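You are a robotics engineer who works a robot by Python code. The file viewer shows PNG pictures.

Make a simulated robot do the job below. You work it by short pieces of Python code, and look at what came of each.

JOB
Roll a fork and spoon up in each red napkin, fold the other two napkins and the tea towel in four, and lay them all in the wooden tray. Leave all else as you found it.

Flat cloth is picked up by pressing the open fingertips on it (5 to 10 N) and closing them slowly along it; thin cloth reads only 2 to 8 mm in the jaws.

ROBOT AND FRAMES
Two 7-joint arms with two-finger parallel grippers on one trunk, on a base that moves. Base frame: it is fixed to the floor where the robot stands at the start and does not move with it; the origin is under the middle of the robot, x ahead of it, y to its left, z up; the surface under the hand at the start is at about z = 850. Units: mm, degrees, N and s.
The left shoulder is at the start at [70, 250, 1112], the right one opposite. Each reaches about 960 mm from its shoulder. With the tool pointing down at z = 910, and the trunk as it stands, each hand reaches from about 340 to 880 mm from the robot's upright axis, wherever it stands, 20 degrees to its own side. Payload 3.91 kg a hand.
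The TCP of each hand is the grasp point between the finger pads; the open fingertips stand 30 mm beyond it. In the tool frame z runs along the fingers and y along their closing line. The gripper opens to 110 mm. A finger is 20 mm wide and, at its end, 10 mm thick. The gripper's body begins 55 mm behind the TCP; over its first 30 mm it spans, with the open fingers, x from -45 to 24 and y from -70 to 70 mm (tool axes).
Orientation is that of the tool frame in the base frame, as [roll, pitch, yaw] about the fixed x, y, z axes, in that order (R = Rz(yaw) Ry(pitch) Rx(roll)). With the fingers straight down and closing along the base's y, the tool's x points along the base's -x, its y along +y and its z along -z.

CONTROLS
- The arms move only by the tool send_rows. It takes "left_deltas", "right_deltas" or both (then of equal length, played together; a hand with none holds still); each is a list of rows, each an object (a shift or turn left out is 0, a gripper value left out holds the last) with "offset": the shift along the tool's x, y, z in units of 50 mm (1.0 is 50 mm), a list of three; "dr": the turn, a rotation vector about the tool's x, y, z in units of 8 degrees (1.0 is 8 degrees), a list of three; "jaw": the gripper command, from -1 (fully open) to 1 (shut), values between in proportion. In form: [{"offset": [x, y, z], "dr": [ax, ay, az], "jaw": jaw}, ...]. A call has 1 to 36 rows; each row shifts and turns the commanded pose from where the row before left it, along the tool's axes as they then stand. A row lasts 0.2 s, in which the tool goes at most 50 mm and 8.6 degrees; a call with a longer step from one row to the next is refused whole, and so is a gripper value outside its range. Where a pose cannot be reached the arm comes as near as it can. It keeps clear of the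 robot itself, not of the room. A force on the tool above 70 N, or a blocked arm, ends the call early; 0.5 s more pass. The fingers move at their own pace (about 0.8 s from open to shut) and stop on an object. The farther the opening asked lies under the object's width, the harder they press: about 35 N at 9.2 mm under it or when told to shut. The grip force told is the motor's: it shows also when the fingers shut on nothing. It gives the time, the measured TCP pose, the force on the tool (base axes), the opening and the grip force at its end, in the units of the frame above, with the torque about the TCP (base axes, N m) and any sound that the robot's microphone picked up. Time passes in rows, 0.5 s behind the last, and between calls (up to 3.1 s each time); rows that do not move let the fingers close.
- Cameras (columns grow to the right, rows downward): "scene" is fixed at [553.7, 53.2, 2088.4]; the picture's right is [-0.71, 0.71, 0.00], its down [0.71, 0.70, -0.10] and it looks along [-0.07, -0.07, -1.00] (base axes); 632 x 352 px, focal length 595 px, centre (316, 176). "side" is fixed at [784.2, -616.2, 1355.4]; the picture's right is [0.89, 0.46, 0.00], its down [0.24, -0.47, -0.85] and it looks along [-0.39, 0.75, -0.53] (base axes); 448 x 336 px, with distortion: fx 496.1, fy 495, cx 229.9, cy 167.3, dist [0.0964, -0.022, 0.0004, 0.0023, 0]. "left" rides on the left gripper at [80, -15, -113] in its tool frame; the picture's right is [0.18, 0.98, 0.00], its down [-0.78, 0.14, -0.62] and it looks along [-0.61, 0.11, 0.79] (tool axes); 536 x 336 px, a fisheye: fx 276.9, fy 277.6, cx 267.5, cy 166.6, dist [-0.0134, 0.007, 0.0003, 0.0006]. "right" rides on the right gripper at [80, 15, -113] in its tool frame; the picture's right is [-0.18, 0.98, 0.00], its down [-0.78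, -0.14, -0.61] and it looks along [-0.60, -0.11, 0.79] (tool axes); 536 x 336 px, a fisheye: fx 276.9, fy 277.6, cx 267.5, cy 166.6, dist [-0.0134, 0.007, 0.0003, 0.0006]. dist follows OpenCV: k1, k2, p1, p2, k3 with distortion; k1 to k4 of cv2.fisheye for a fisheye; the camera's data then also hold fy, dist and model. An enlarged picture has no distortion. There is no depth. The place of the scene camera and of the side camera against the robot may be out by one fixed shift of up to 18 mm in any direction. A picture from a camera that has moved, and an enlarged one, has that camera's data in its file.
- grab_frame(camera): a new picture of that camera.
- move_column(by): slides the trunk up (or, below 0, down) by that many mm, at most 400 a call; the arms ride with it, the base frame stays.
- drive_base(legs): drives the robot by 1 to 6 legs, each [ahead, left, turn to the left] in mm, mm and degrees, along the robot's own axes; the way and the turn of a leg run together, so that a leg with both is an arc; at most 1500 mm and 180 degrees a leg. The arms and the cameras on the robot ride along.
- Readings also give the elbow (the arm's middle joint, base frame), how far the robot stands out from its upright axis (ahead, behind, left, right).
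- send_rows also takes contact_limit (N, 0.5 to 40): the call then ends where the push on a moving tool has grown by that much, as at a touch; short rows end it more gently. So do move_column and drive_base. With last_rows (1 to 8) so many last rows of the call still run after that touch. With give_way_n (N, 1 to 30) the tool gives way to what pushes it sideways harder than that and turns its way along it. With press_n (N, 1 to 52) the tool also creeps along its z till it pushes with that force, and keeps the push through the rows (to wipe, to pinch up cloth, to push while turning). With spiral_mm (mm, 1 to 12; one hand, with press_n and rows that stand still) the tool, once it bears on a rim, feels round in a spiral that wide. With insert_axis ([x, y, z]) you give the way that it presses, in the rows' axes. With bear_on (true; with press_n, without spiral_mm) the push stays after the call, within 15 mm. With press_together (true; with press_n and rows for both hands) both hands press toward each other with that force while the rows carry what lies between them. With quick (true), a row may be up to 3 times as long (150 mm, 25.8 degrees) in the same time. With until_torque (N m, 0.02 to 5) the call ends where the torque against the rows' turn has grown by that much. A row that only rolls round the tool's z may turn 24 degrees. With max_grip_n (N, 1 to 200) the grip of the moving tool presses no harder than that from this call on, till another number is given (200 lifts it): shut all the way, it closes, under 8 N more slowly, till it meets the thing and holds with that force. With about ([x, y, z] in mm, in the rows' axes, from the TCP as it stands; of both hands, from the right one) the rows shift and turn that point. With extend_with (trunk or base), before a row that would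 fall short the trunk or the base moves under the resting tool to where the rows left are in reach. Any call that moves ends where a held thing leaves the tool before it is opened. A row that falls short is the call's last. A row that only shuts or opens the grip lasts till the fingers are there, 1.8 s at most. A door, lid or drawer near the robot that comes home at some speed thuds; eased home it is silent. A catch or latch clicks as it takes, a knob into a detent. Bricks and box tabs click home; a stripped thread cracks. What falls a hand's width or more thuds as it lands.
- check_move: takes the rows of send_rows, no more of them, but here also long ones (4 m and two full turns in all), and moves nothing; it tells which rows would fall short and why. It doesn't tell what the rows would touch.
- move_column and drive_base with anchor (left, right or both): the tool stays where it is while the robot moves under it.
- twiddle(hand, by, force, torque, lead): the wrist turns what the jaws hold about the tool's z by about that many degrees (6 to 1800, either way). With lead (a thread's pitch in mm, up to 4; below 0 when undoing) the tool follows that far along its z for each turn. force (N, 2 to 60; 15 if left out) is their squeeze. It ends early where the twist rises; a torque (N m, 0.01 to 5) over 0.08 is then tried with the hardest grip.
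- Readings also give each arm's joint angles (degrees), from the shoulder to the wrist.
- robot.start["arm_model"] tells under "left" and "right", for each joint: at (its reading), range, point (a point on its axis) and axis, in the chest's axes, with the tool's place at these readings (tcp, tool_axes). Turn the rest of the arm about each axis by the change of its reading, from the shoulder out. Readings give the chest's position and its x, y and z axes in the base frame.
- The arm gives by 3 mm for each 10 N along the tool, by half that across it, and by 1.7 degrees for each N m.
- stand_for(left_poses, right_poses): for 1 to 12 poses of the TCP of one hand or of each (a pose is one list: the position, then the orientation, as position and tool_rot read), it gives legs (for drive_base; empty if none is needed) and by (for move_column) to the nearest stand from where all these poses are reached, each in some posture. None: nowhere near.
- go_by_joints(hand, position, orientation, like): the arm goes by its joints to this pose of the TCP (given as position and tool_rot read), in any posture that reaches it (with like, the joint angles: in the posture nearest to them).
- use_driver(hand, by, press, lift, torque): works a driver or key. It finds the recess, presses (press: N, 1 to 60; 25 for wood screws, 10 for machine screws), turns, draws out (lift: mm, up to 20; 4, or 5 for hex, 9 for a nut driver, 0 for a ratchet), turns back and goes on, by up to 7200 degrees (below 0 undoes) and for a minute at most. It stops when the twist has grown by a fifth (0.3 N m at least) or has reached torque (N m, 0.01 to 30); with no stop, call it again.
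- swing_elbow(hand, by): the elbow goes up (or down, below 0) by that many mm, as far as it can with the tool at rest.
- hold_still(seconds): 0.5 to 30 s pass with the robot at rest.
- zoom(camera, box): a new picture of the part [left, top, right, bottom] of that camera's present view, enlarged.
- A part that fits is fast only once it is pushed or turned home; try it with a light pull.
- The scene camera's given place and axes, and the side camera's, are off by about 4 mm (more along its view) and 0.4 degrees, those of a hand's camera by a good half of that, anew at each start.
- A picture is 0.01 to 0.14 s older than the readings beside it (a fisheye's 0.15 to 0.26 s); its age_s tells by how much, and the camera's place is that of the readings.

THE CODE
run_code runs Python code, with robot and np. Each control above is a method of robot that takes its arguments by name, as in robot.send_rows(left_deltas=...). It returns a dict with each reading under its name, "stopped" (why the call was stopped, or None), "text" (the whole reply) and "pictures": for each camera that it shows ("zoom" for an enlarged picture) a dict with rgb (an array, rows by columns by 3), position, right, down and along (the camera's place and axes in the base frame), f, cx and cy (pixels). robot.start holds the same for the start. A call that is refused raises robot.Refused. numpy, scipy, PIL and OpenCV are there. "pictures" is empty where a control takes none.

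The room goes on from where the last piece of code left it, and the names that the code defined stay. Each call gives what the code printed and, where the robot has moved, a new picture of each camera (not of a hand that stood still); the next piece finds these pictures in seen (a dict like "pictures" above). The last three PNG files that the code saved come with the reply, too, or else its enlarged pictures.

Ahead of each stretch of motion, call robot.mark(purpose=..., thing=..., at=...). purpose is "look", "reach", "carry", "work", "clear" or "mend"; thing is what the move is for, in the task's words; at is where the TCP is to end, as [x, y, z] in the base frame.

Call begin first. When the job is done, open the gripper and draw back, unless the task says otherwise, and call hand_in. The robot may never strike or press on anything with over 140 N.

Request:
begin()

```text
The code runs in /workdir/runs/start0.
t: 0.0
left_position: [476.5, 153.0, 1011.0]
left_tool_rot: [179.8, -0.4, -180.0]
left_ft_force: [0.0, 0.0, 0.0]
left_moment: [0.0, 0.0, 0.0]
left_gripper_width: 110.0
left_finger_force: 0.0
left_joint angles: [96.1, 42.5, -82.3, 119.2, 99.9, -98.3, 77.7]
left_elbow: [376.0, 506.0, 1147.9]
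right_position: [453.0, -218.4, 1040.5]
right_tool_rot: [-179.9, 0.0, 179.9]
right_ft_force: [0.0, 0.0, 0.0]
right_moment: [0.0, 0.0, 0.0]
right_gripper_width: 110.0
right_finger_force: 0.0
right_joint angles: [106.1, 53.4, -88.3, 123.8, -74.0, 96.8, -108.4]
right_elbow: [314.1, -558.7, 1182.8]
trunk travel left (down, up): [-547.0, 393.0]
robot x, y, heading: [0.4, -1.4, -0.3]
stands out: [520.0, 290.0, 580.0, 630.0]
chest position: [4.0, -0.4, 1111.7]
chest axes: [[1.0, 0.0, -0.0036], [0.0, 1.0, 0.0003], [0.0036, -0.0003, 1.0]]
at 0 s; pictures: scene, right, left, side
```

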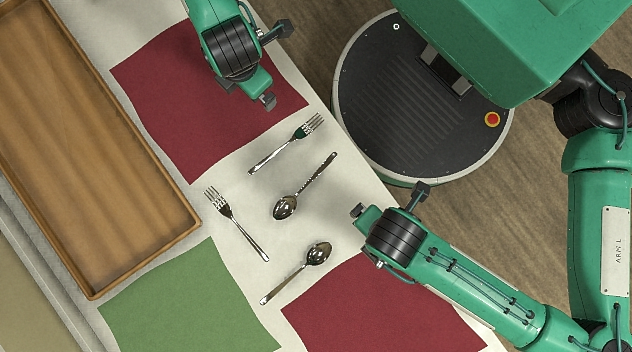

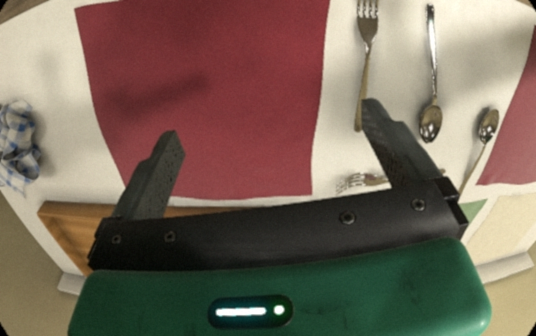

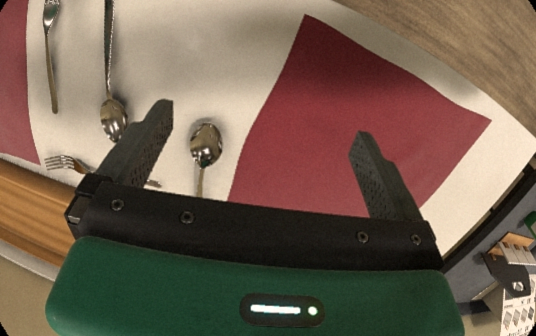

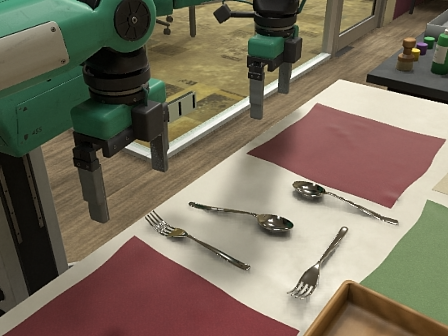

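```python
import numpy as np, cv2
from PIL import Image
print(robot.start.keys())
for k,v in robot.start['pictures'].items():
    print(k, {a:(b if a!='rgb' else b.shape) for a,b in v.items()})
print(robot.start['arm_model'])
def save(name, rgb, s=1):
    im=Image.fromarray(np.asarray(rgb).astype(np.uint8))
    if s!=1: im=im.resize((int(im.width*s),int(im.height*s)),Image.LANCZOS)
    im.save(name)
P=robot.start['pictures']
save('a.png',P['scene']['rgb'],2)
save('b.png',P['right']['rgb'],2)
save('c.png',P['left']['rgb'],2)
```

```text
dict_keys(['stopped', 'text', 't', 'left_position', 'left_tool_rot', 'left_ft_force', 'left_moment', 'left_gripper_width', 'left_finger_force', 'left_joint angles', 'left_elbow', 'right_position', 'right_tool_rot', 'right_ft_force', 'right_moment', 'right_gripper_width', 'right_finger_force', 'right_joint angles', 'right_elbow', 'trunk travel left (down, up)', 'robot x, y, heading', 'stands out', 'chest position', 'chest axes', 'pictures', 'arm_model'])
scene {'position': array([ 553.7,   53.2, 2088.4]), 'right': array([-0.7055,  0.7087,  0.    ]), 'down': array([ 0.7055,  0.7023, -0.0953]), 'along': array([-0.0676, -0.0673, -0.9954]), 'f': 595.4, 'cx': 316.0, 'cy': 176.0, 'age_s': 0.085, 'rgb': (352, 632, 3)}
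right {'position': array([ 372.3, -203.6, 1154.3]), 'right': array([ 0.1792,  0.9838, -0.0025]), 'down': array([ 0.7764, -0.1399,  0.6144]), 'along': array([ 0.6041, -0.1121, -0.789 ]), 'f': 276.9, 'cx': 267.5, 'cy': 166.6, 'fy': 277.6, 'dist': array([-0.0134,  0.007 ,  0.0003,  0.0006]), 'model': 'fisheye', 'age_s': 0.19, 'rgb': (336, 536, 3)}
left {'position': array([ 397.7,  137.8, 1125. ]), 'right': array([-0.1792,  0.9838,  0.0054]), 'down': array([0.78  , 0.1387, 0.6103]), 'along': array([ 0.5997,  0.1136, -0.7922]), 'f': 276.9, 'cx': 267.5, 'cy': 166.6, 'fy': 277.6, 'dist': array([-0.0134,  0.007 ,  0.0003,  0.0006]), 'model': 'fisheye', 'age_s': 0.189, 'rgb': (336, 536, 3)}
side {'position': array([ 784.2, -616.2, 1355.4]), 'right': array([0.8886, 0.4588, 0.    ]), 'down': array([ 0.2431, -0.4709, -0.8481]), 'along': array([-0.3891,  0.7535, -0.5299]), 'f': 496.1, 'cx': 229.9, 'cy': 167.3, 'fy': 495.0, 'dist': array([ 0.0964, -0.022 ,  0.0004,  0.0023,  0.    ]), 'model': 'radial', 'age_s': 0.105, 'rgb': (336, 448, 3)}
{'left': {'at': [96.11, 42.52, -82.29, 119.18, 99.91, -98.32, 77.69], 'range': [[-66.0, 170.0], [-23.0, 147.0], [-147.0, 147.0], [2.0, 144.0], [-164.0, 164.0], [-115.0, 115.0], [-172.0, 172.0]], 'point': [[66.0, 174.7, 0.5], [66.0, 250.3, 0.5], [153.9, 331.4, 10.2], [372.0, 506.0, 37.0], [416.2, 396.2, 57.2], [469.3, 152.9, 92.8], [469.3, 153.1, 37.8]], 'axis': [[0.0, -1.0, 0.0003], [-0.11, 0.0003, 0.9939], [-0.7326, -0.6759, -0.0809], [0.1992, -0.0991, -0.9749], [-0.2112, 0.9672, -0.1415], [-0.9769, -0.2135, -0.0013], [-0.0005, -0.0035, 1.0]], 'slides': [False, False, False, False, False, False, False], 'tcp': [469.4, 153.5, -97.2], 'tool_axes': [[-1.0, -0.0002, -0.0005], [-0.0002, 1.0, 0.0035], [0.0005, 0.0035, -1.0]]}, 'right': {'at': [106.14, 53.43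, -88.28, 123.82, -73.95, 96.83, -108.44], 'range': [[-66.0, 170.0], [-23.0, 147.0], [-147.0, 147.0], [2.0, 144.0], [-164.0, 164.0], [-115.0, 115.0], [-172.0, 172.0]], 'point': [[66.0, -174.1, 0.6], [66.0, -249.7, 0.6], [134.6, -346.1, 20.8], [309.9, -559.1, 72.9], [365.2, -454.3, 92.5], [444.4, -217.3, 122.2], [444.7, -217.5, 67.2]], 'axis': [[0.0, -1.0, 0.0003], [0.2815, -0.0002, -0.9596], [0.5717, -0.8031, 0.1679], [-0.3045, -0.0177, 0.9523], [0.3149, 0.9418, 0.1182], [-0.9481, 0.3179, -0.007], [0.0064, -0.0029, -1.0]], 'slides': [False, False, False, False, False, False, False], 'tcp': [445.6, -217.9, -67.8], 'tool_axes': [[-1.0, 0.0017, -0.0064], [0.0017, 1.0, -0.0029], [0.0064, -0.0029, -1.0]]}}
at 0 s; pictures: a.png, b.png, c.png
```

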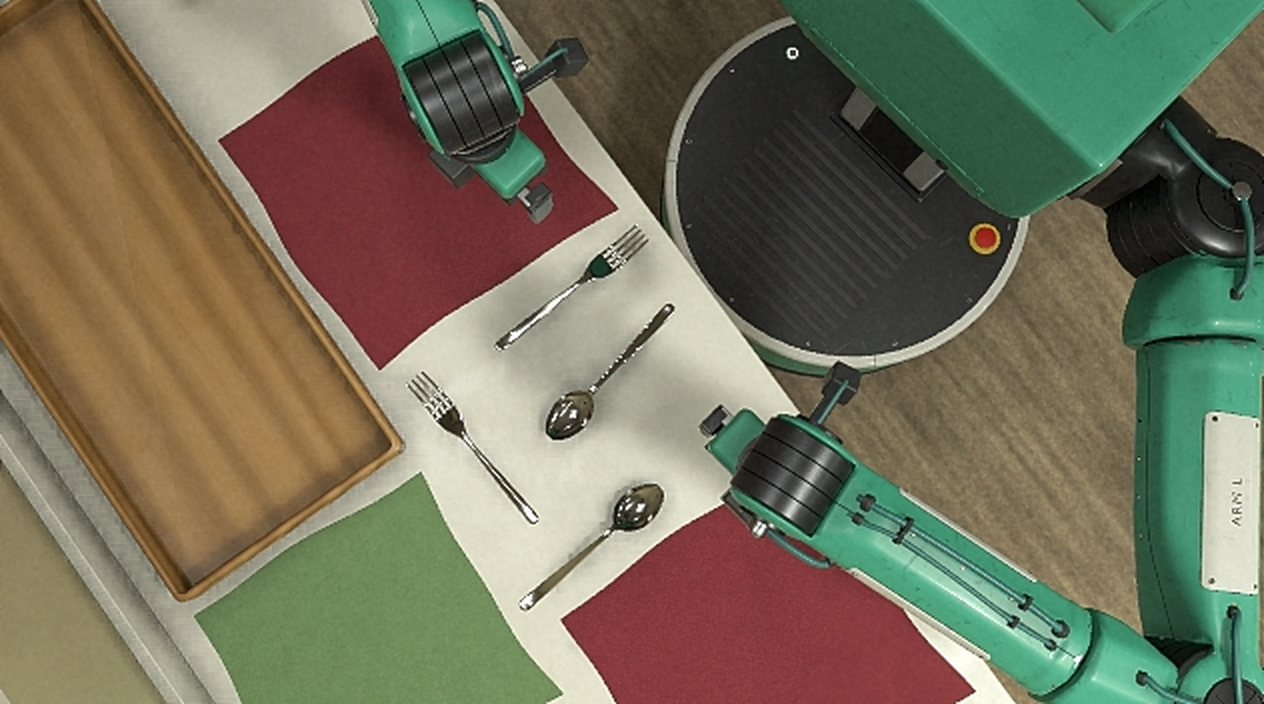

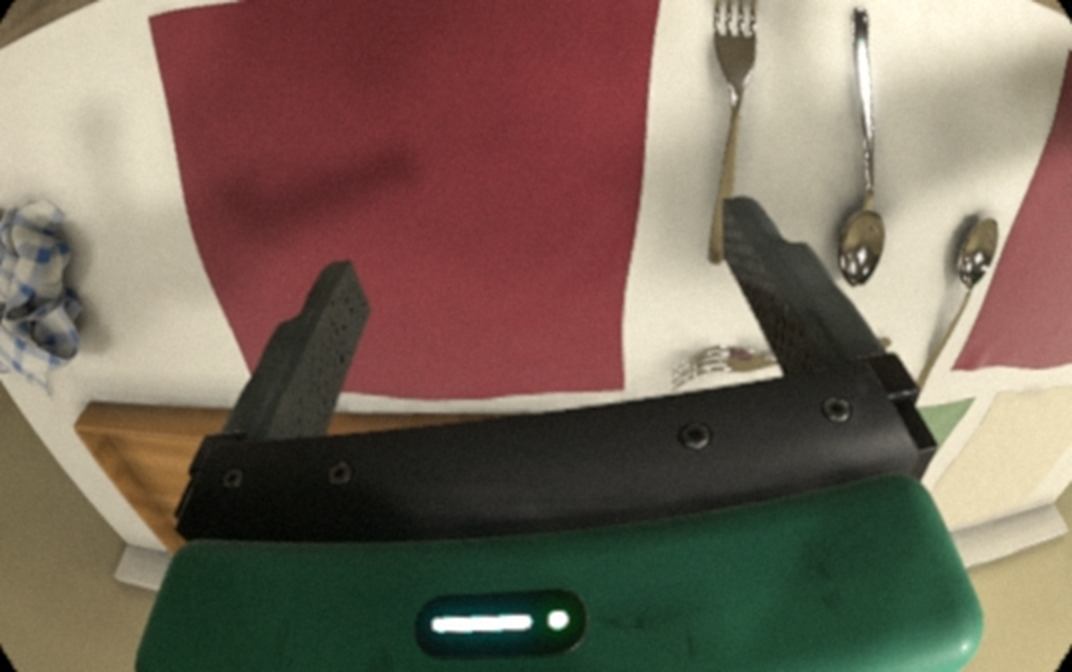

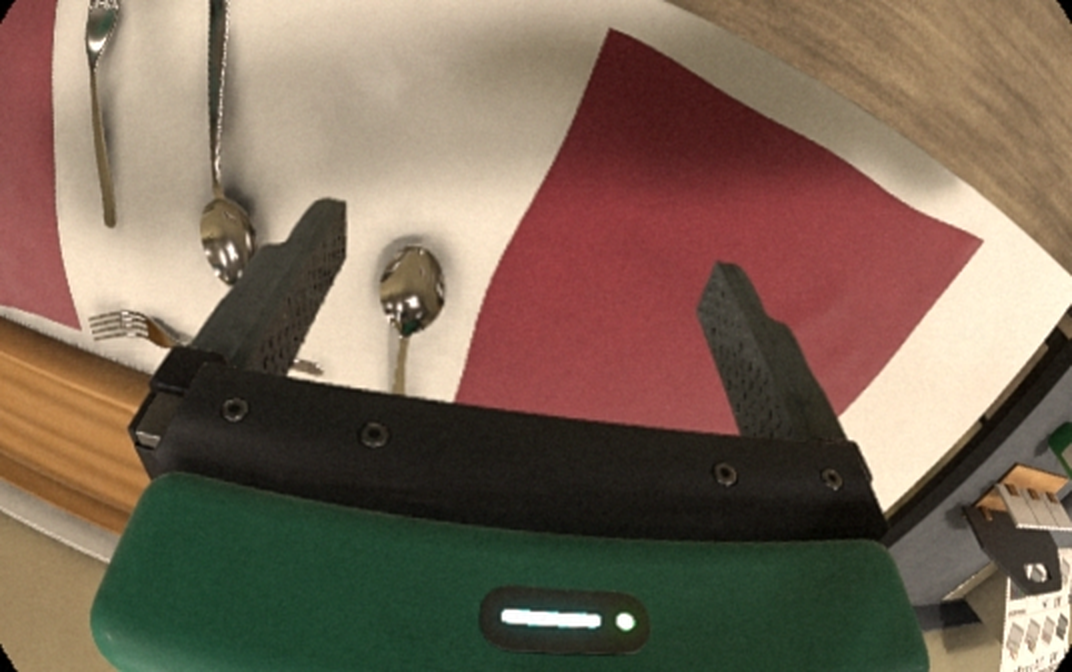

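```python
from PIL import ImageDraw
def project(cam, pts):
    pts=np.asarray(pts,float); d=pts-np.asarray(cam['position'])
    x=d@np.asarray(cam['right']); y=d@np.asarray(cam['down']); z=d@np.asarray(cam['along'])
    f=cam['f']; fy=cam.get('fy',f); m=cam.get('model')
    if m=='fisheye':
        r=np.hypot(x,y); th=np.arctan2(r,z); k=cam['dist']
        td=th*(1+k[0]*th**2+k[1]*th**4+k[2]*th**6+k[3]*th**8)
        s=td/np.maximum(r,1e-9); u=x*s; v=y*s
        u=np.where(th>1.5,1e4,u)
    else:
        zz=np.where(z>1,z,1e-3); u=x/zz; v=y/zz
        if m=='radial':
            k1,k2,p1,p2,k3=cam['dist']; r2=u*u+v*v; g=1+k1*r2+k2*r2**2+k3*r2**3
            u,v=u*g+2*p1*u*v+p2*(r2+2*u*u), v*g+p1*(r2+2*v*v)+2*p2*u*v
            u=np.where(r2>1.2,1e4,u)
    return np.stack([u*f+cam['cx'], v*fy+cam['cy']],-1)
def ray(cam,u,v):
    f=cam['f']; fy=cam.get('fy',f); m=cam.get('model')
    a=(u-cam['cx'])/f; b=(v-cam['cy'])/fy
    if m=='fisheye':
        td=np.hypot(a,b); th=td; k=cam['dist']
        for _ in range(20): th=td/(1+k[0]*th**2+k[1]*th**4+k[2]*th**6+k[3]*th**8)
        s=np.sin(th)/max(td,1e-9); l=np.array([a*s,b*s,np.cos(th)])
    elif m=='radial':
        p=cv2.undistortPoints(np.array([[[u,v]]],float),np.array([[f,0,cam['cx']],[0,fy,cam['cy']],[0,0,1]]),np.array(cam['dist']))[0,0]
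        l=np.array([p[0],p[1],1])
    else: l=np.array([a,b,1])
    d=l[0]*np.asarray(cam['right'])+l[1]*np.asarray(cam['down'])+l[2]*np.asarray(cam['along'])
    return d/np.linalg.norm(d)
def bp(cam,u,v,z=850):
    d=ray(cam,u,v); p=np.asarray(cam['position']); return p+d*(z-p[2])/d[2]
def tri(obs):
    A=np.zeros((3,3)); b=np.zeros(3)
    for cam,u,v in obs:
        d=ray(cam,u,v); M=np.eye(3)-np.outer(d,d); A+=M; b+=M@np.asarray(cam['position'])
    p=np.linalg.solve(A,b)
    return p,[float(np.linalg.norm(np.cross(p-np.asarray(c['position']),ray(c,u,v)))) for c,u,v in obs]
def ortho(cam,xr=(200,1100),yr=(-900,900),z=850,s=0.75,grid=100,name=None):
    # up = +x, left = +y
    W=int((yr[1]-yr[0])*s); H=int((xr[1]-xr[0])*s)
    yy=yr[1]-(np.arange(W)+.5)/s; xx=xr[1]-(np.arange(H)+.5)/s
    X,Y=np.meshgrid(xx,yy,indexing='ij')
    uv=project(cam,np.stack([X,Y,np.full_like(X,z)],-1)).astype(np.float32)
    im=cv2.remap(np.asarray(cam['rgb']).astype(np.uint8),uv[...,0],uv[...,1],cv2.INTER_CUBIC,borderValue=(0,0,0))
    raw=im.copy()
    if grid:
        I=Image.fromarray(im); D=ImageDraw.Draw(I,'RGBA')
        for x in np.arange(np.ceil(xr[0]/grid)*grid,xr[1]+1,grid):
            r=(xr[1]-x)*s; D.line([(0,r),(W,r)],fill=(0,200,255,90)); D.text((2,r-11),str(int(x)),fill=(0,90,255,255))
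        for y in np.arange(np.ceil(yr[0]/grid)*grid,yr[1]+1,grid):
            c=(yr[1]-y)*s; D.line([(c,0),(c,H)],fill=(0,200,255,90)); D.text((c+2,2),str(int(y)),fill=(0,90,255,255))
        im=np.array(I)
    if name: Image.fromarray(im).save(name)
    return im
ortho(P['scene'],name='a.png')
ortho(P['right'],name='b.png')
ortho(P['side'],name='c.png')
```

```text
at 0 s; pictures: a.png, b.png, c.png
```

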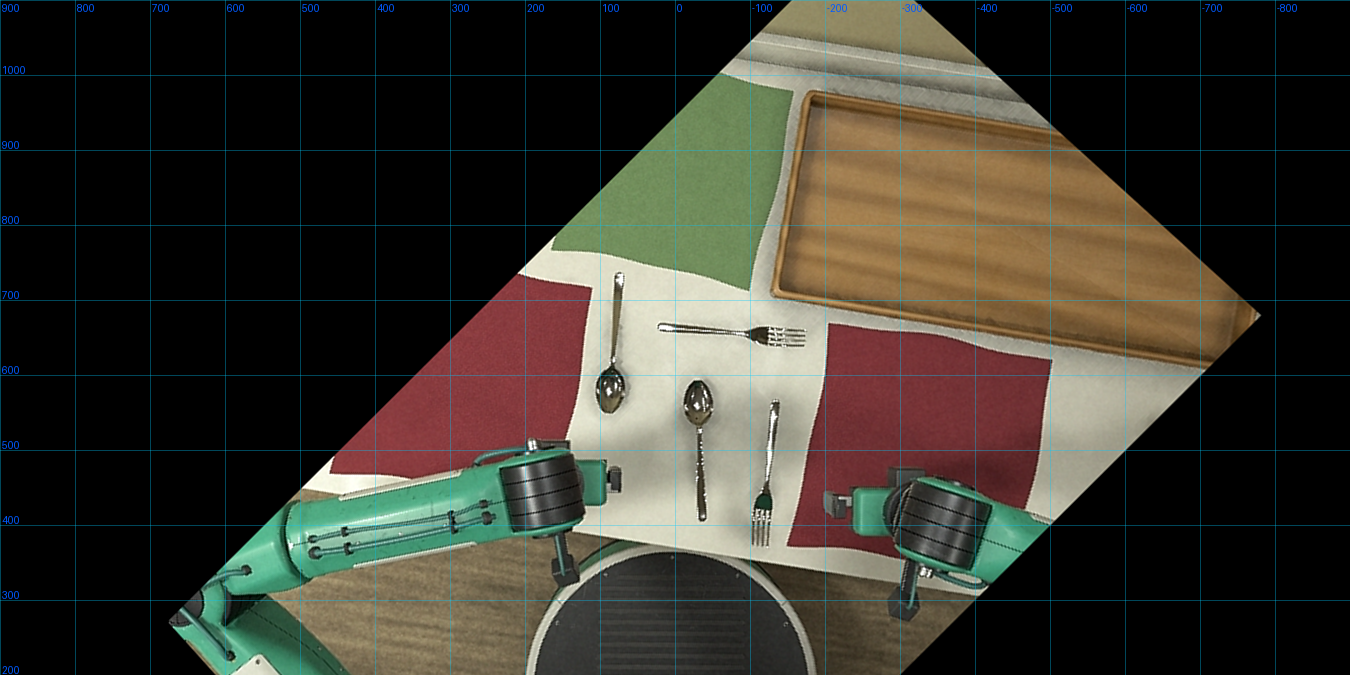

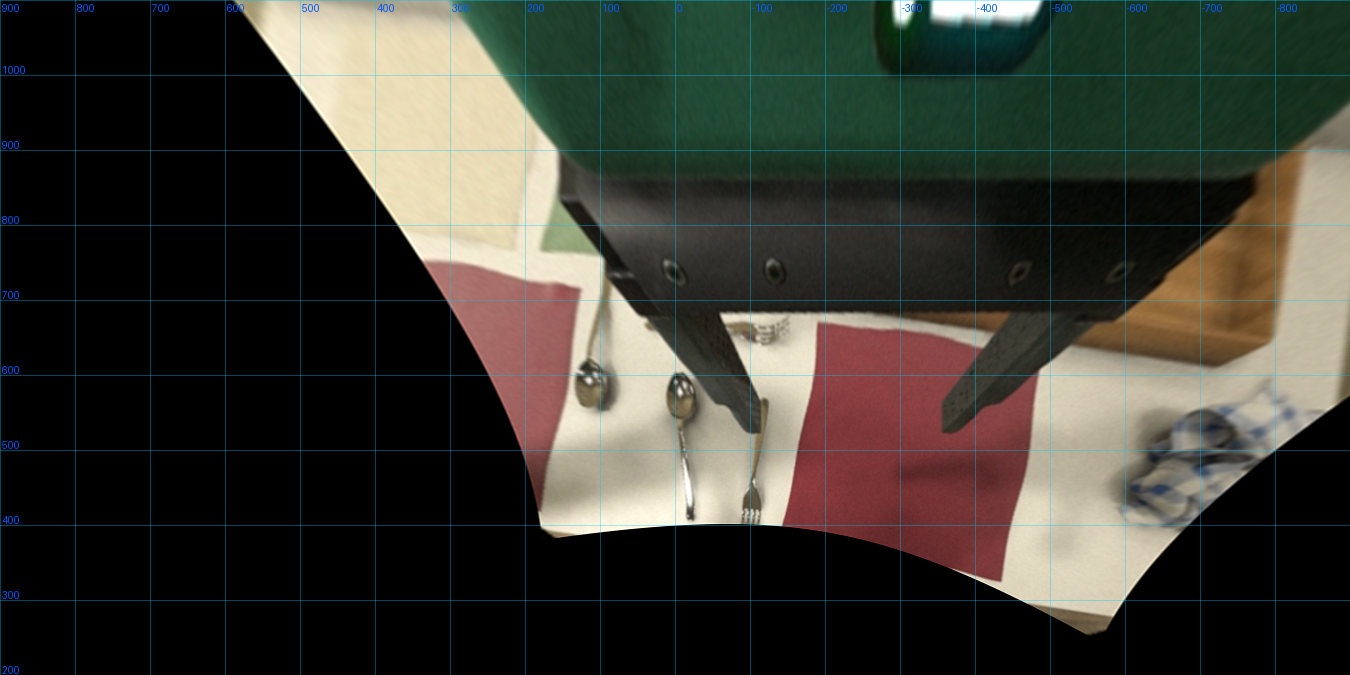

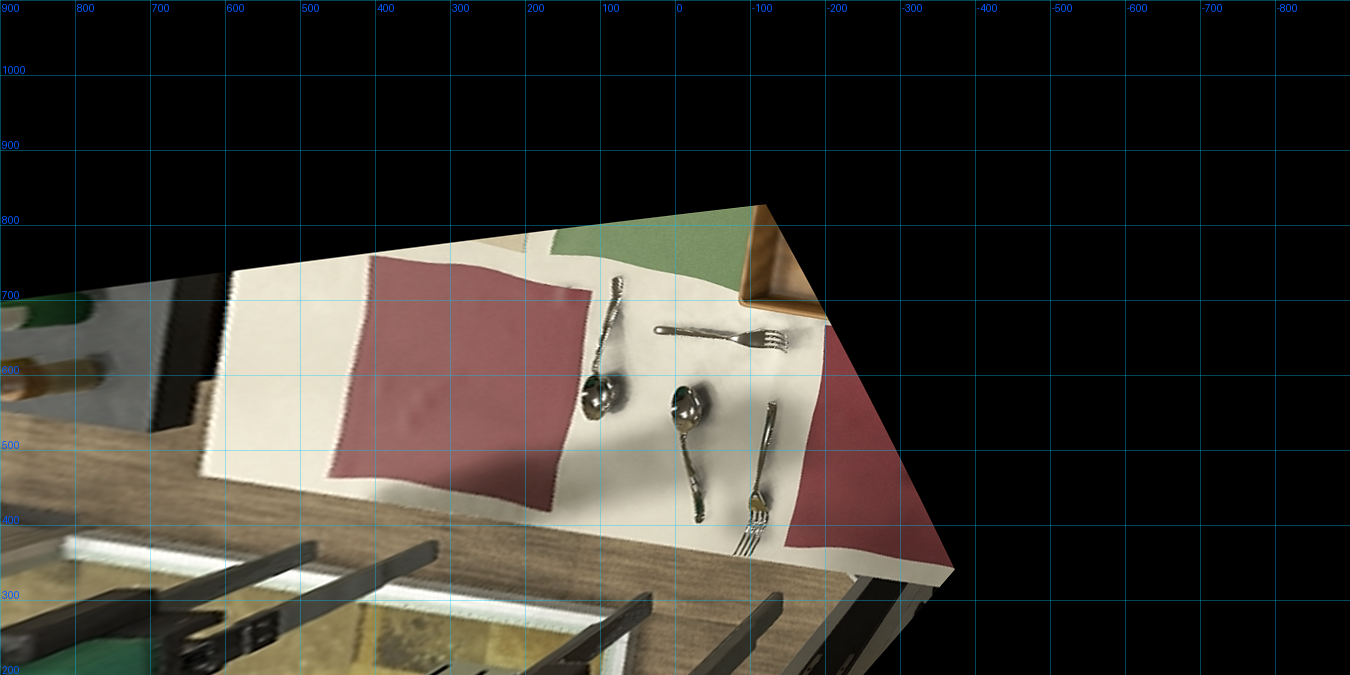

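```python
ortho(P['left'],name='a.png')
z1=robot.zoom(camera='right',box=[0,70,110,220])['pictures']['zoom']
save('b.png',z1['rgb'])
z2=robot.zoom(camera='side',box=[130,160,410,320])['pictures']['zoom']
save('c.png',z2['rgb'])
print({a:(b if a!='rgb' else b.shape) for a,b in z1.items()})
```

```text
{'position': array([ 372.3, -203.6, 1154.3]), 'right': array([ 0.1792,  0.9838, -0.0025]), 'down': array([ 0.7764, -0.1399,  0.6144]), 'along': array([ 0.6041, -0.1121, -0.789 ]), 'f': 576.2, 'cx': 906.8, 'cy': 345.4, 'age_s': 0.19, 'rgb': (536, 536, 3)}
at 0 s; pictures: a.png, b.png, c.png
```

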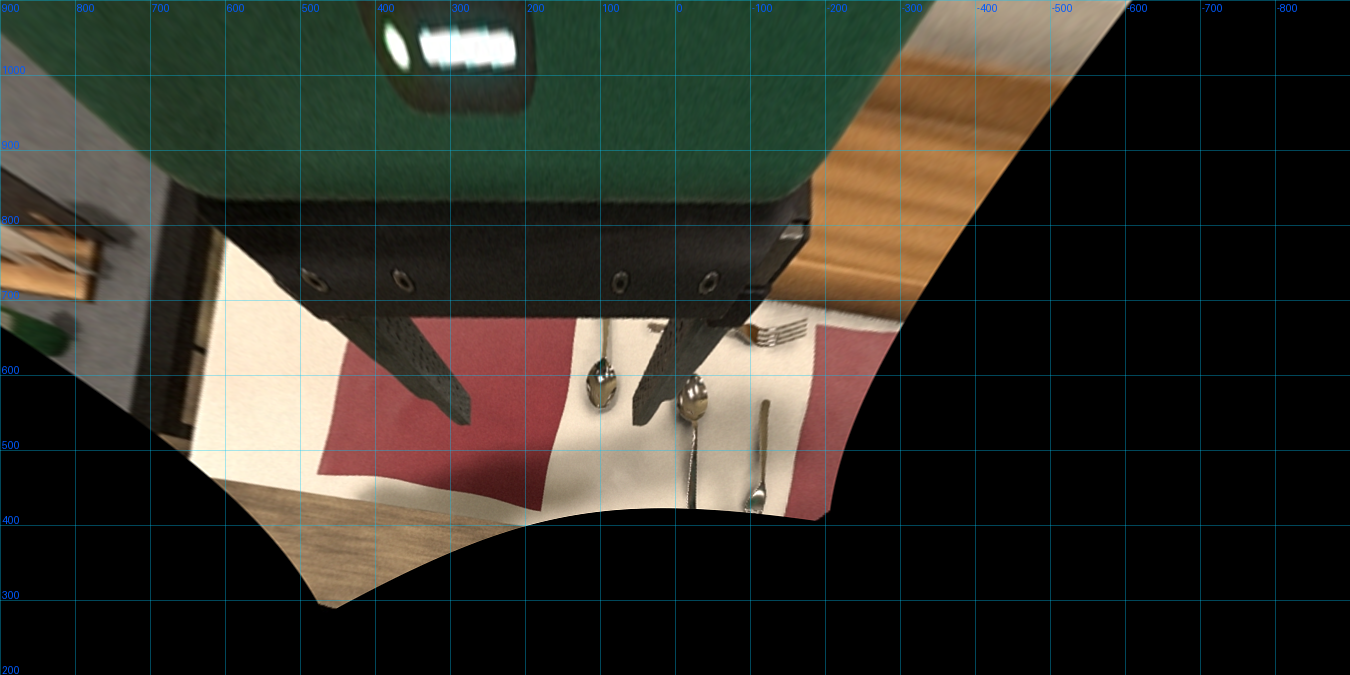

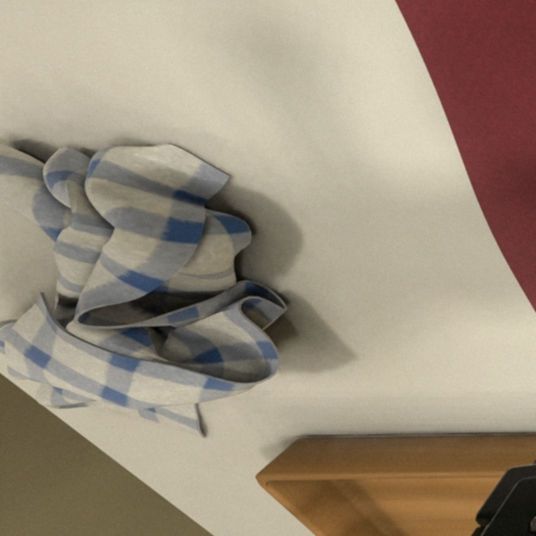

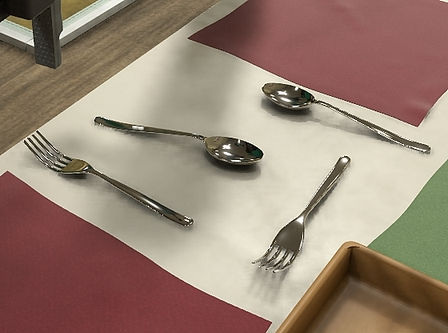

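```python
def Z(cam,box): return robot.zoom(camera=cam,box=[int(b) for b in box])['pictures']['zoom']
zs=Z('scene',[190,100,350,320]); save('a.png',zs['rgb'],1.5)
print({a:(b if a!='rgb' else b.shape) for a,b in zs.items()})
zt=Z('right',[0,90,55,200]); save('b.png',zt['rgb'],2)
zc=Z('right',[440,160,536,290]); save('c.png',zc['rgb'],1.5)
```

```text
{'position': array([ 553.7,   53.2, 2088.4]), 'right': array([-0.7055,  0.7087,  0.    ]), 'down': array([ 0.7055,  0.7023, -0.0953]), 'along': array([-0.0676, -0.0673, -0.9954]), 'f': 952.7, 'cx': 389.6, 'cy': 121.6, 'age_s': 0.085, 'rgb': (352, 632, 3)}
at 0 s; pictures: a.png, b.png, c.png
```

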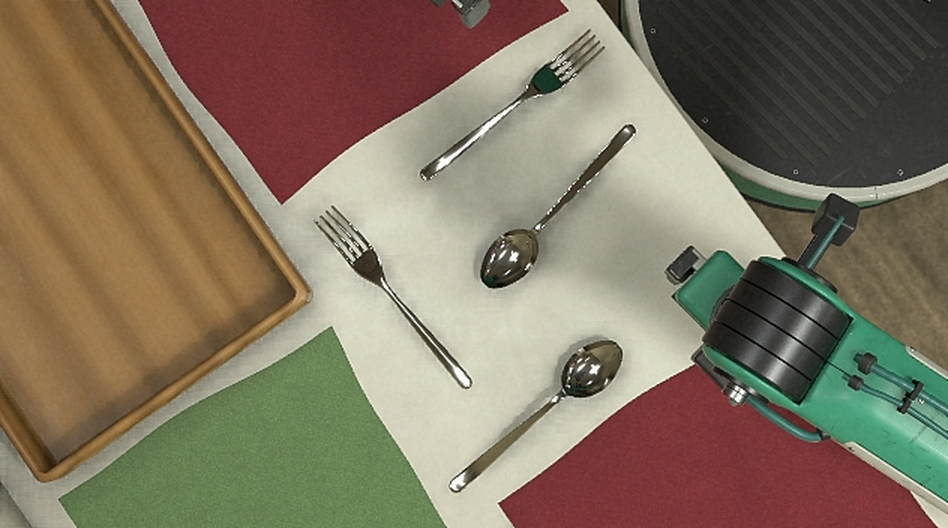

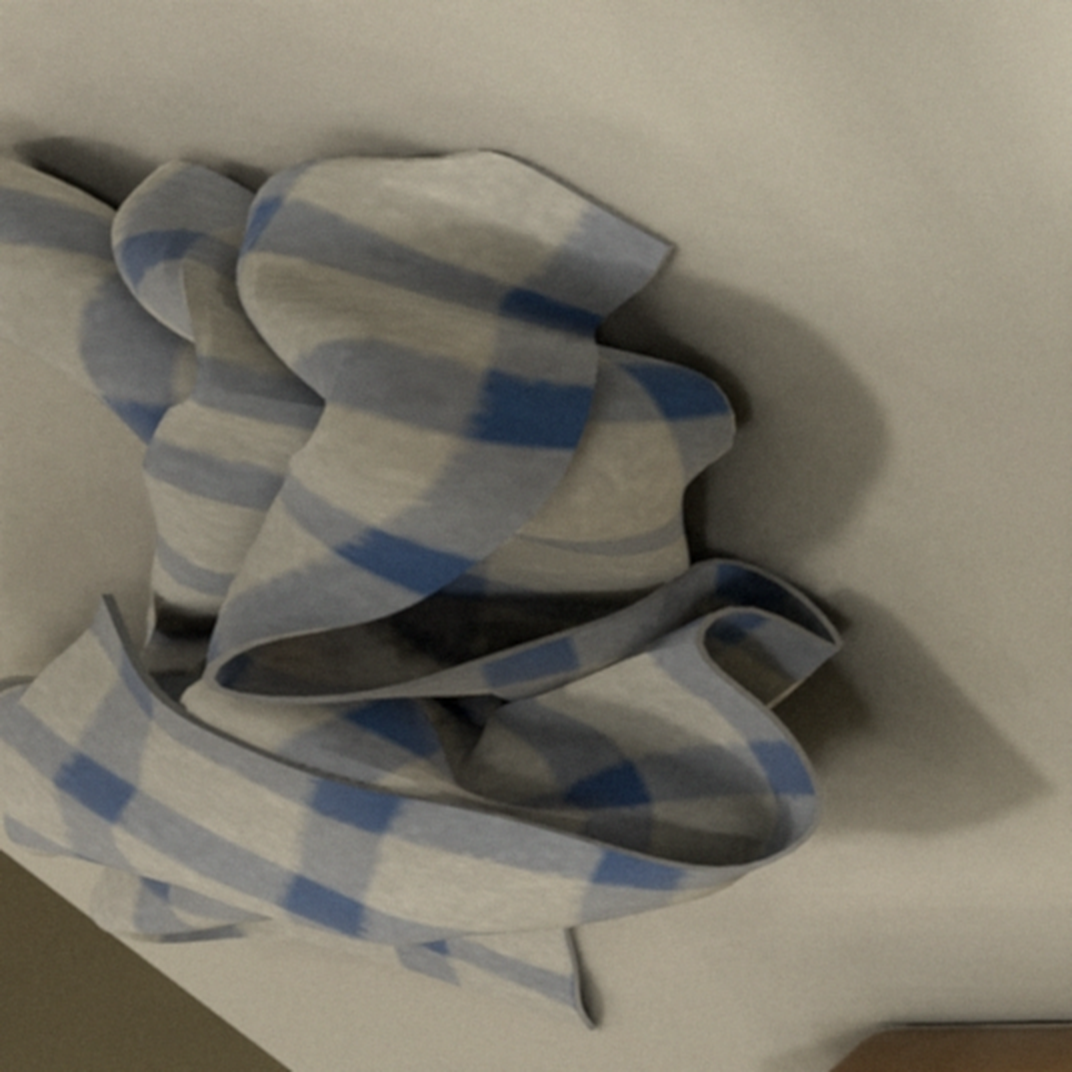

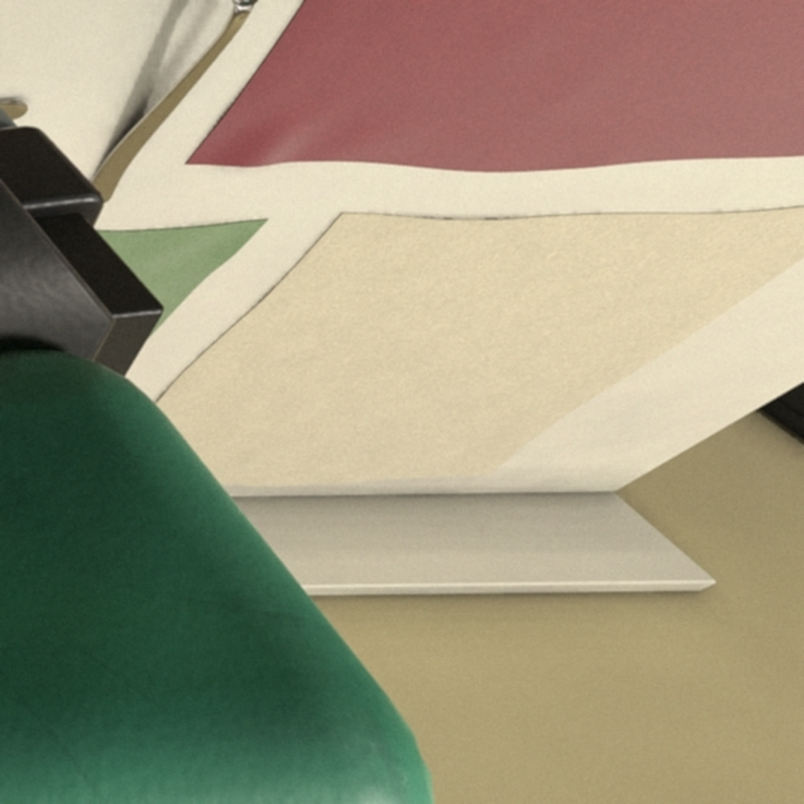

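```python
def redmask(rgb):
    r=rgb.astype(float); return (r[...,0]>1.3*r[...,1])&(r[...,2]>0.85*r[...,1])&(r[...,0]>40)
def zoom_at(camname,p,half=20,cam=None):
    cam=cam or P[camname]
    u,v=project(cam,np.array(p,float)); H,W=cam['rgb'].shape[:2]
    box=[max(0,u-half),max(0,v-half),min(W,u+half),min(H,v+half)]
    return Z(camname,box)
def corner(z,p,dirv,rad=35):
    m=redmask(z['rgb']); m=cv2.morphologyEx(m.astype(np.uint8),cv2.MORPH_OPEN,np.ones((2,2),np.uint8))
    vs,us=np.nonzero(m)
    a=(us+0.5-z['cx'])/z['f']; b=(vs+0.5-z['cy'])/z['f']
    d=a[:,None]*z['right']+b[:,None]*z['down']+z['along']; w=z['position']+d*((850-z['position'][2])/d[:,2])[:,None]
    ok=np.linalg.norm(w[:,:2]-p[:2],axis=1)<rad
    s=np.where(ok,w[:,:2]@np.array(dirv),-1e9); i=np.argmax(s)
    return us[i]+.5,vs[i]+.5,w[i]
cs={'R_farL':([670,-195,850],[1,1],['scene','side','right','left']),
    'R_nearL':([372,-145,850],[-1,1],['scene','side']),
    'R_farR':([620,-495,850],[1,-1],['scene']),
    'R_nearR':([325,-436,850],[-1,-1],['right']),
    'L_farR':([715,118,850],[1,-1],['scene','side','right']),
    'L_nearR':([420,172,850],[-1,-1],['side','left']),
    'L_nearL':([468,468,850],[-1,1],['scene','side','left']),
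    'L_farL':([760,410,850],[1,1],['side'])}
OB={}
for k,(p,dv,cams) in cs.items():
    p=np.array(p,float); OB[k]={}
    for c in cams:
        try:
            z=zoom_at(c,p,28); u,v,w=corner(z,p,dv); OB[k][c]=({a:b for a,b in z.items() if a!='rgb'},u,v); print(k,c,w.round(1))
        except Exception as e: print(k,c,e)
for k in OB:
    o=OB[k]
    if 'scene' in o and 'side' in o: print(k,'fixed',tri([o['scene'],o['side']]))
    if 'left' in o and 'right' in o: print(k,'hands',tri([o['left'],o['right']]))
save('a.png',z['rgb'])
```

```text
R_farL scene [ 669.  -202.5  850. ]
R_farL side [ 667.2 -200.5  850. ]
R_farL right [ 672.9 -188.7  850. ]
R_farL left [ 668.3 -187.4  850. ]
R_nearL scene [ 371.4 -146.8  850. ]
R_nearL side [ 373.1 -146.5  850. ]
R_farR scene [ 619.4 -501.3  850. ]
R_nearR right [ 324.5 -434.8  850. ]
L_farR scene [716.4 111.8 850. ]
L_farR side [713.4 110.  850. ]
L_farR right [717.6 127.  850. ]
L_nearR side [419.3 164.4 850. ]
L_nearR left [418.4 179.6 850. ]
L_nearL scene [468.4 462.6 850. ]
L_nearL side [466.2 458.3 850. ]
L_nearL left [467.9 479.3 850. ]
L_farL side [760.4 404.5 850. ]
R_farL fixed (array([ 668.24675839, -202.16730606,  852.25578734]), [0.5197814175273154, 0.5197814175276877])
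R_farL hands (array([ 670.59148515, -188.72628465,  850.00835531]), [1.6323630747815836, 1.6323630747816607])
R_nearL fixed (array([ 372.06683044, -146.46938542,  849.67528865]), [0.7750085760526558, 0.7750085760526358])
L_farR fixed (array([714.85531652, 111.4578933 , 849.40300344]), [1.638861149721638, 1.6388611497212464])
L_nearL fixed (array([466.63630309, 462.6970327 , 848.22194178]), [1.6989735791456457, 1.6989735791456555])
at 0 s; pictures: a.png
```

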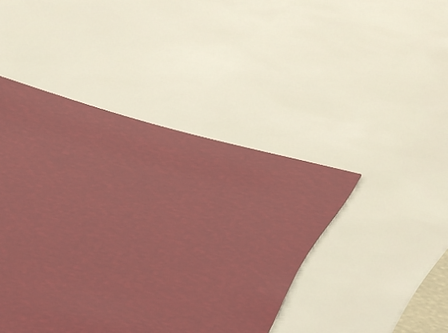

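```python
from scipy.spatial.transform import Rotation as Rot, Slerp
SH={'scene':np.array([1.,14.5,0]),'side':np.array([2.5,15.5,0])}
def fix(name,cam):
    c=dict(cam); c['position']=np.asarray(cam['position'],float)+SH.get(name,0); return c
def Z(cam,box): return fix(cam,robot.zoom(camera=cam,box=[int(round(b)) for b in box])['pictures']['zoom'])
def G(cam): return fix(cam,robot.grab_frame(camera=cam)['pictures'][cam])
TA=np.radians(-8.3); RT=Rot.from_euler('z',TA).as_matrix(); T0=np.array([373.,0,850.])
def B(u,v=None,h=None):
    p=np.asarray(u,float) if v is None else np.array([u,v,h],float)
    return p@RT.T+T0
def Tb(p): return (np.asarray(p,float)-T0)@RT
def top(cam,ur=(-50,700),vr=(-950,700),h=0,s=0.8,grid=50,name=None,marks=()):
    W=int((vr[1]-vr[0])*s); H=int((ur[1]-ur[0])*s)
    vv=vr[1]-(np.arange(W)+.5)/s; uu=ur[1]-(np.arange(H)+.5)/s
    U,V=np.meshgrid(uu,vv,indexing='ij')
    uv=(project(cam,B(np.stack([U,V,np.full_like(U,h)],-1)))-0.5).astype(np.float32)
    im=cv2.remap(np.asarray(cam['rgb']).astype(np.uint8),uv[...,0],uv[...,1],cv2.INTER_CUBIC,borderValue=(0,0,0))
    if grid:
        I=Image.fromarray(im); D=ImageDraw.Draw(I,'RGBA')
        for x in np.arange(np.ceil(ur[0]/grid)*grid,ur[1]+1,grid):
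            r=(ur[1]-x)*s; D.line([(0,r),(W,r)],fill=(0,200,255,70)); D.text((2,r-11),str(int(x)),fill=(0,120,255,255))
        for y in np.arange(np.ceil(vr[0]/grid)*grid,vr[1]+1,grid):
            c=(vr[1]-y)*s; D.line([(c,0),(c,H)],fill=(0,200,255,70)); D.text((c+2,2),str(int(y)),fill=(0,120,255,255))
        for m in marks:
            c=(vr[1]-m[1])*s; r=(ur[1]-m[0])*s; D.ellipse([c-3,r-3,c+3,r+3],outline=(255,255,0,255))
        im=np.array(I)
    if name: Image.fromarray(im).save(name)
    return im
FULL={k:fix(k,P[k]) for k in ('scene','side')}
def zreg(camname,ur,vr,hr=(0,30),cam=None):
    cam=cam or (FULL[camname] if camname in FULL else G(camname))
    pts=np.array([[u,v,h] for u in np.linspace(*ur,4) for v in np.linspace(*vr,4) for h in hr],float)
    uv=project(cam,B(pts)); H,W=cam['rgb'].shape[:2]
    box=[max(0,uv[:,0].min()),max(0,uv[:,1].min()),min(W,uv[:,0].max()),min(H,uv[:,1].max())]
    return Z(camname,box)
def tiles(camname,ur,vr,h=0,s=2,n=(2,2),grid=50,name=None,marks=()):
    # sharp top view from several enlarged pictures
    cam=FULL[camname] if camname in FULL else G(camname)
    out=None; H0,W0=cam['rgb'].shape[:2]
    base=top(cam,ur,vr,h,s,0); out=base.copy(); H,W=out.shape[:2]
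    ue=np.linspace(ur[1],ur[0],n[0]+1); ve=np.linspace(vr[1],vr[0],n[1]+1)
    for i in range(n[0]):
        for j in range(n[1]):
            try: z=zreg(camname,(ue[i+1]-4,ue[i]+4),(ve[j+1]-4,ve[j]+4),(h,h),cam)
            except Exception as e: continue
            t=top(z,ur,vr,h,s,0); r0,r1=int(i*H/n[0]),int((i+1)*H/n[0]); c0,c1=int(j*W/n[1]),int((j+1)*W/n[1])
            sub=t[r0:r1,c0:c1]; m=cv2.erode((sub.sum(-1)>0).astype(np.uint8),np.ones((5,5),np.uint8),borderValue=1)>0
            out[r0:r1,c0:c1][m]=sub[m]
    I=Image.fromarray(out); D=ImageDraw.Draw(I,'RGBA')
    if grid:
        for x in np.arange(np.ceil(ur[0]/grid)*grid,ur[1]+1,grid):
            r=(ur[1]-x)*s; D.line([(0,r),(W,r)],fill=(0,200,255,70)); D.text((2,r-11),str(int(x)),fill=(0,120,255,255))
        for y in np.arange(np.ceil(vr[0]/grid)*grid,vr[1]+1,grid):
            c=(vr[1]-y)*s; D.line([(c,0),(c,H)],fill=(0,200,255,70)); D.text((c+2,2),str(int(y)),fill=(0,120,255,255))
    for m in marks:
        c=(vr[1]-m[1])*s; r=(ur[1]-m[0])*s; D.ellipse([c-3,r-3,c+3,r+3],outline=(255,255,0,255))
    if name: I.save(name)
    return np.array(I)
tiles('scene',(-20,380),(-200,220),h=10,s=2.5,n=(3,3),name='a.png')
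tiles('side',(-20,380),(-200,220),h=10,s=2.5,n=(2,2),name='b.png')
top(FULL['scene'],name='c.png')
```

```text
at 0 s; pictures: a.png, b.png, c.png
```

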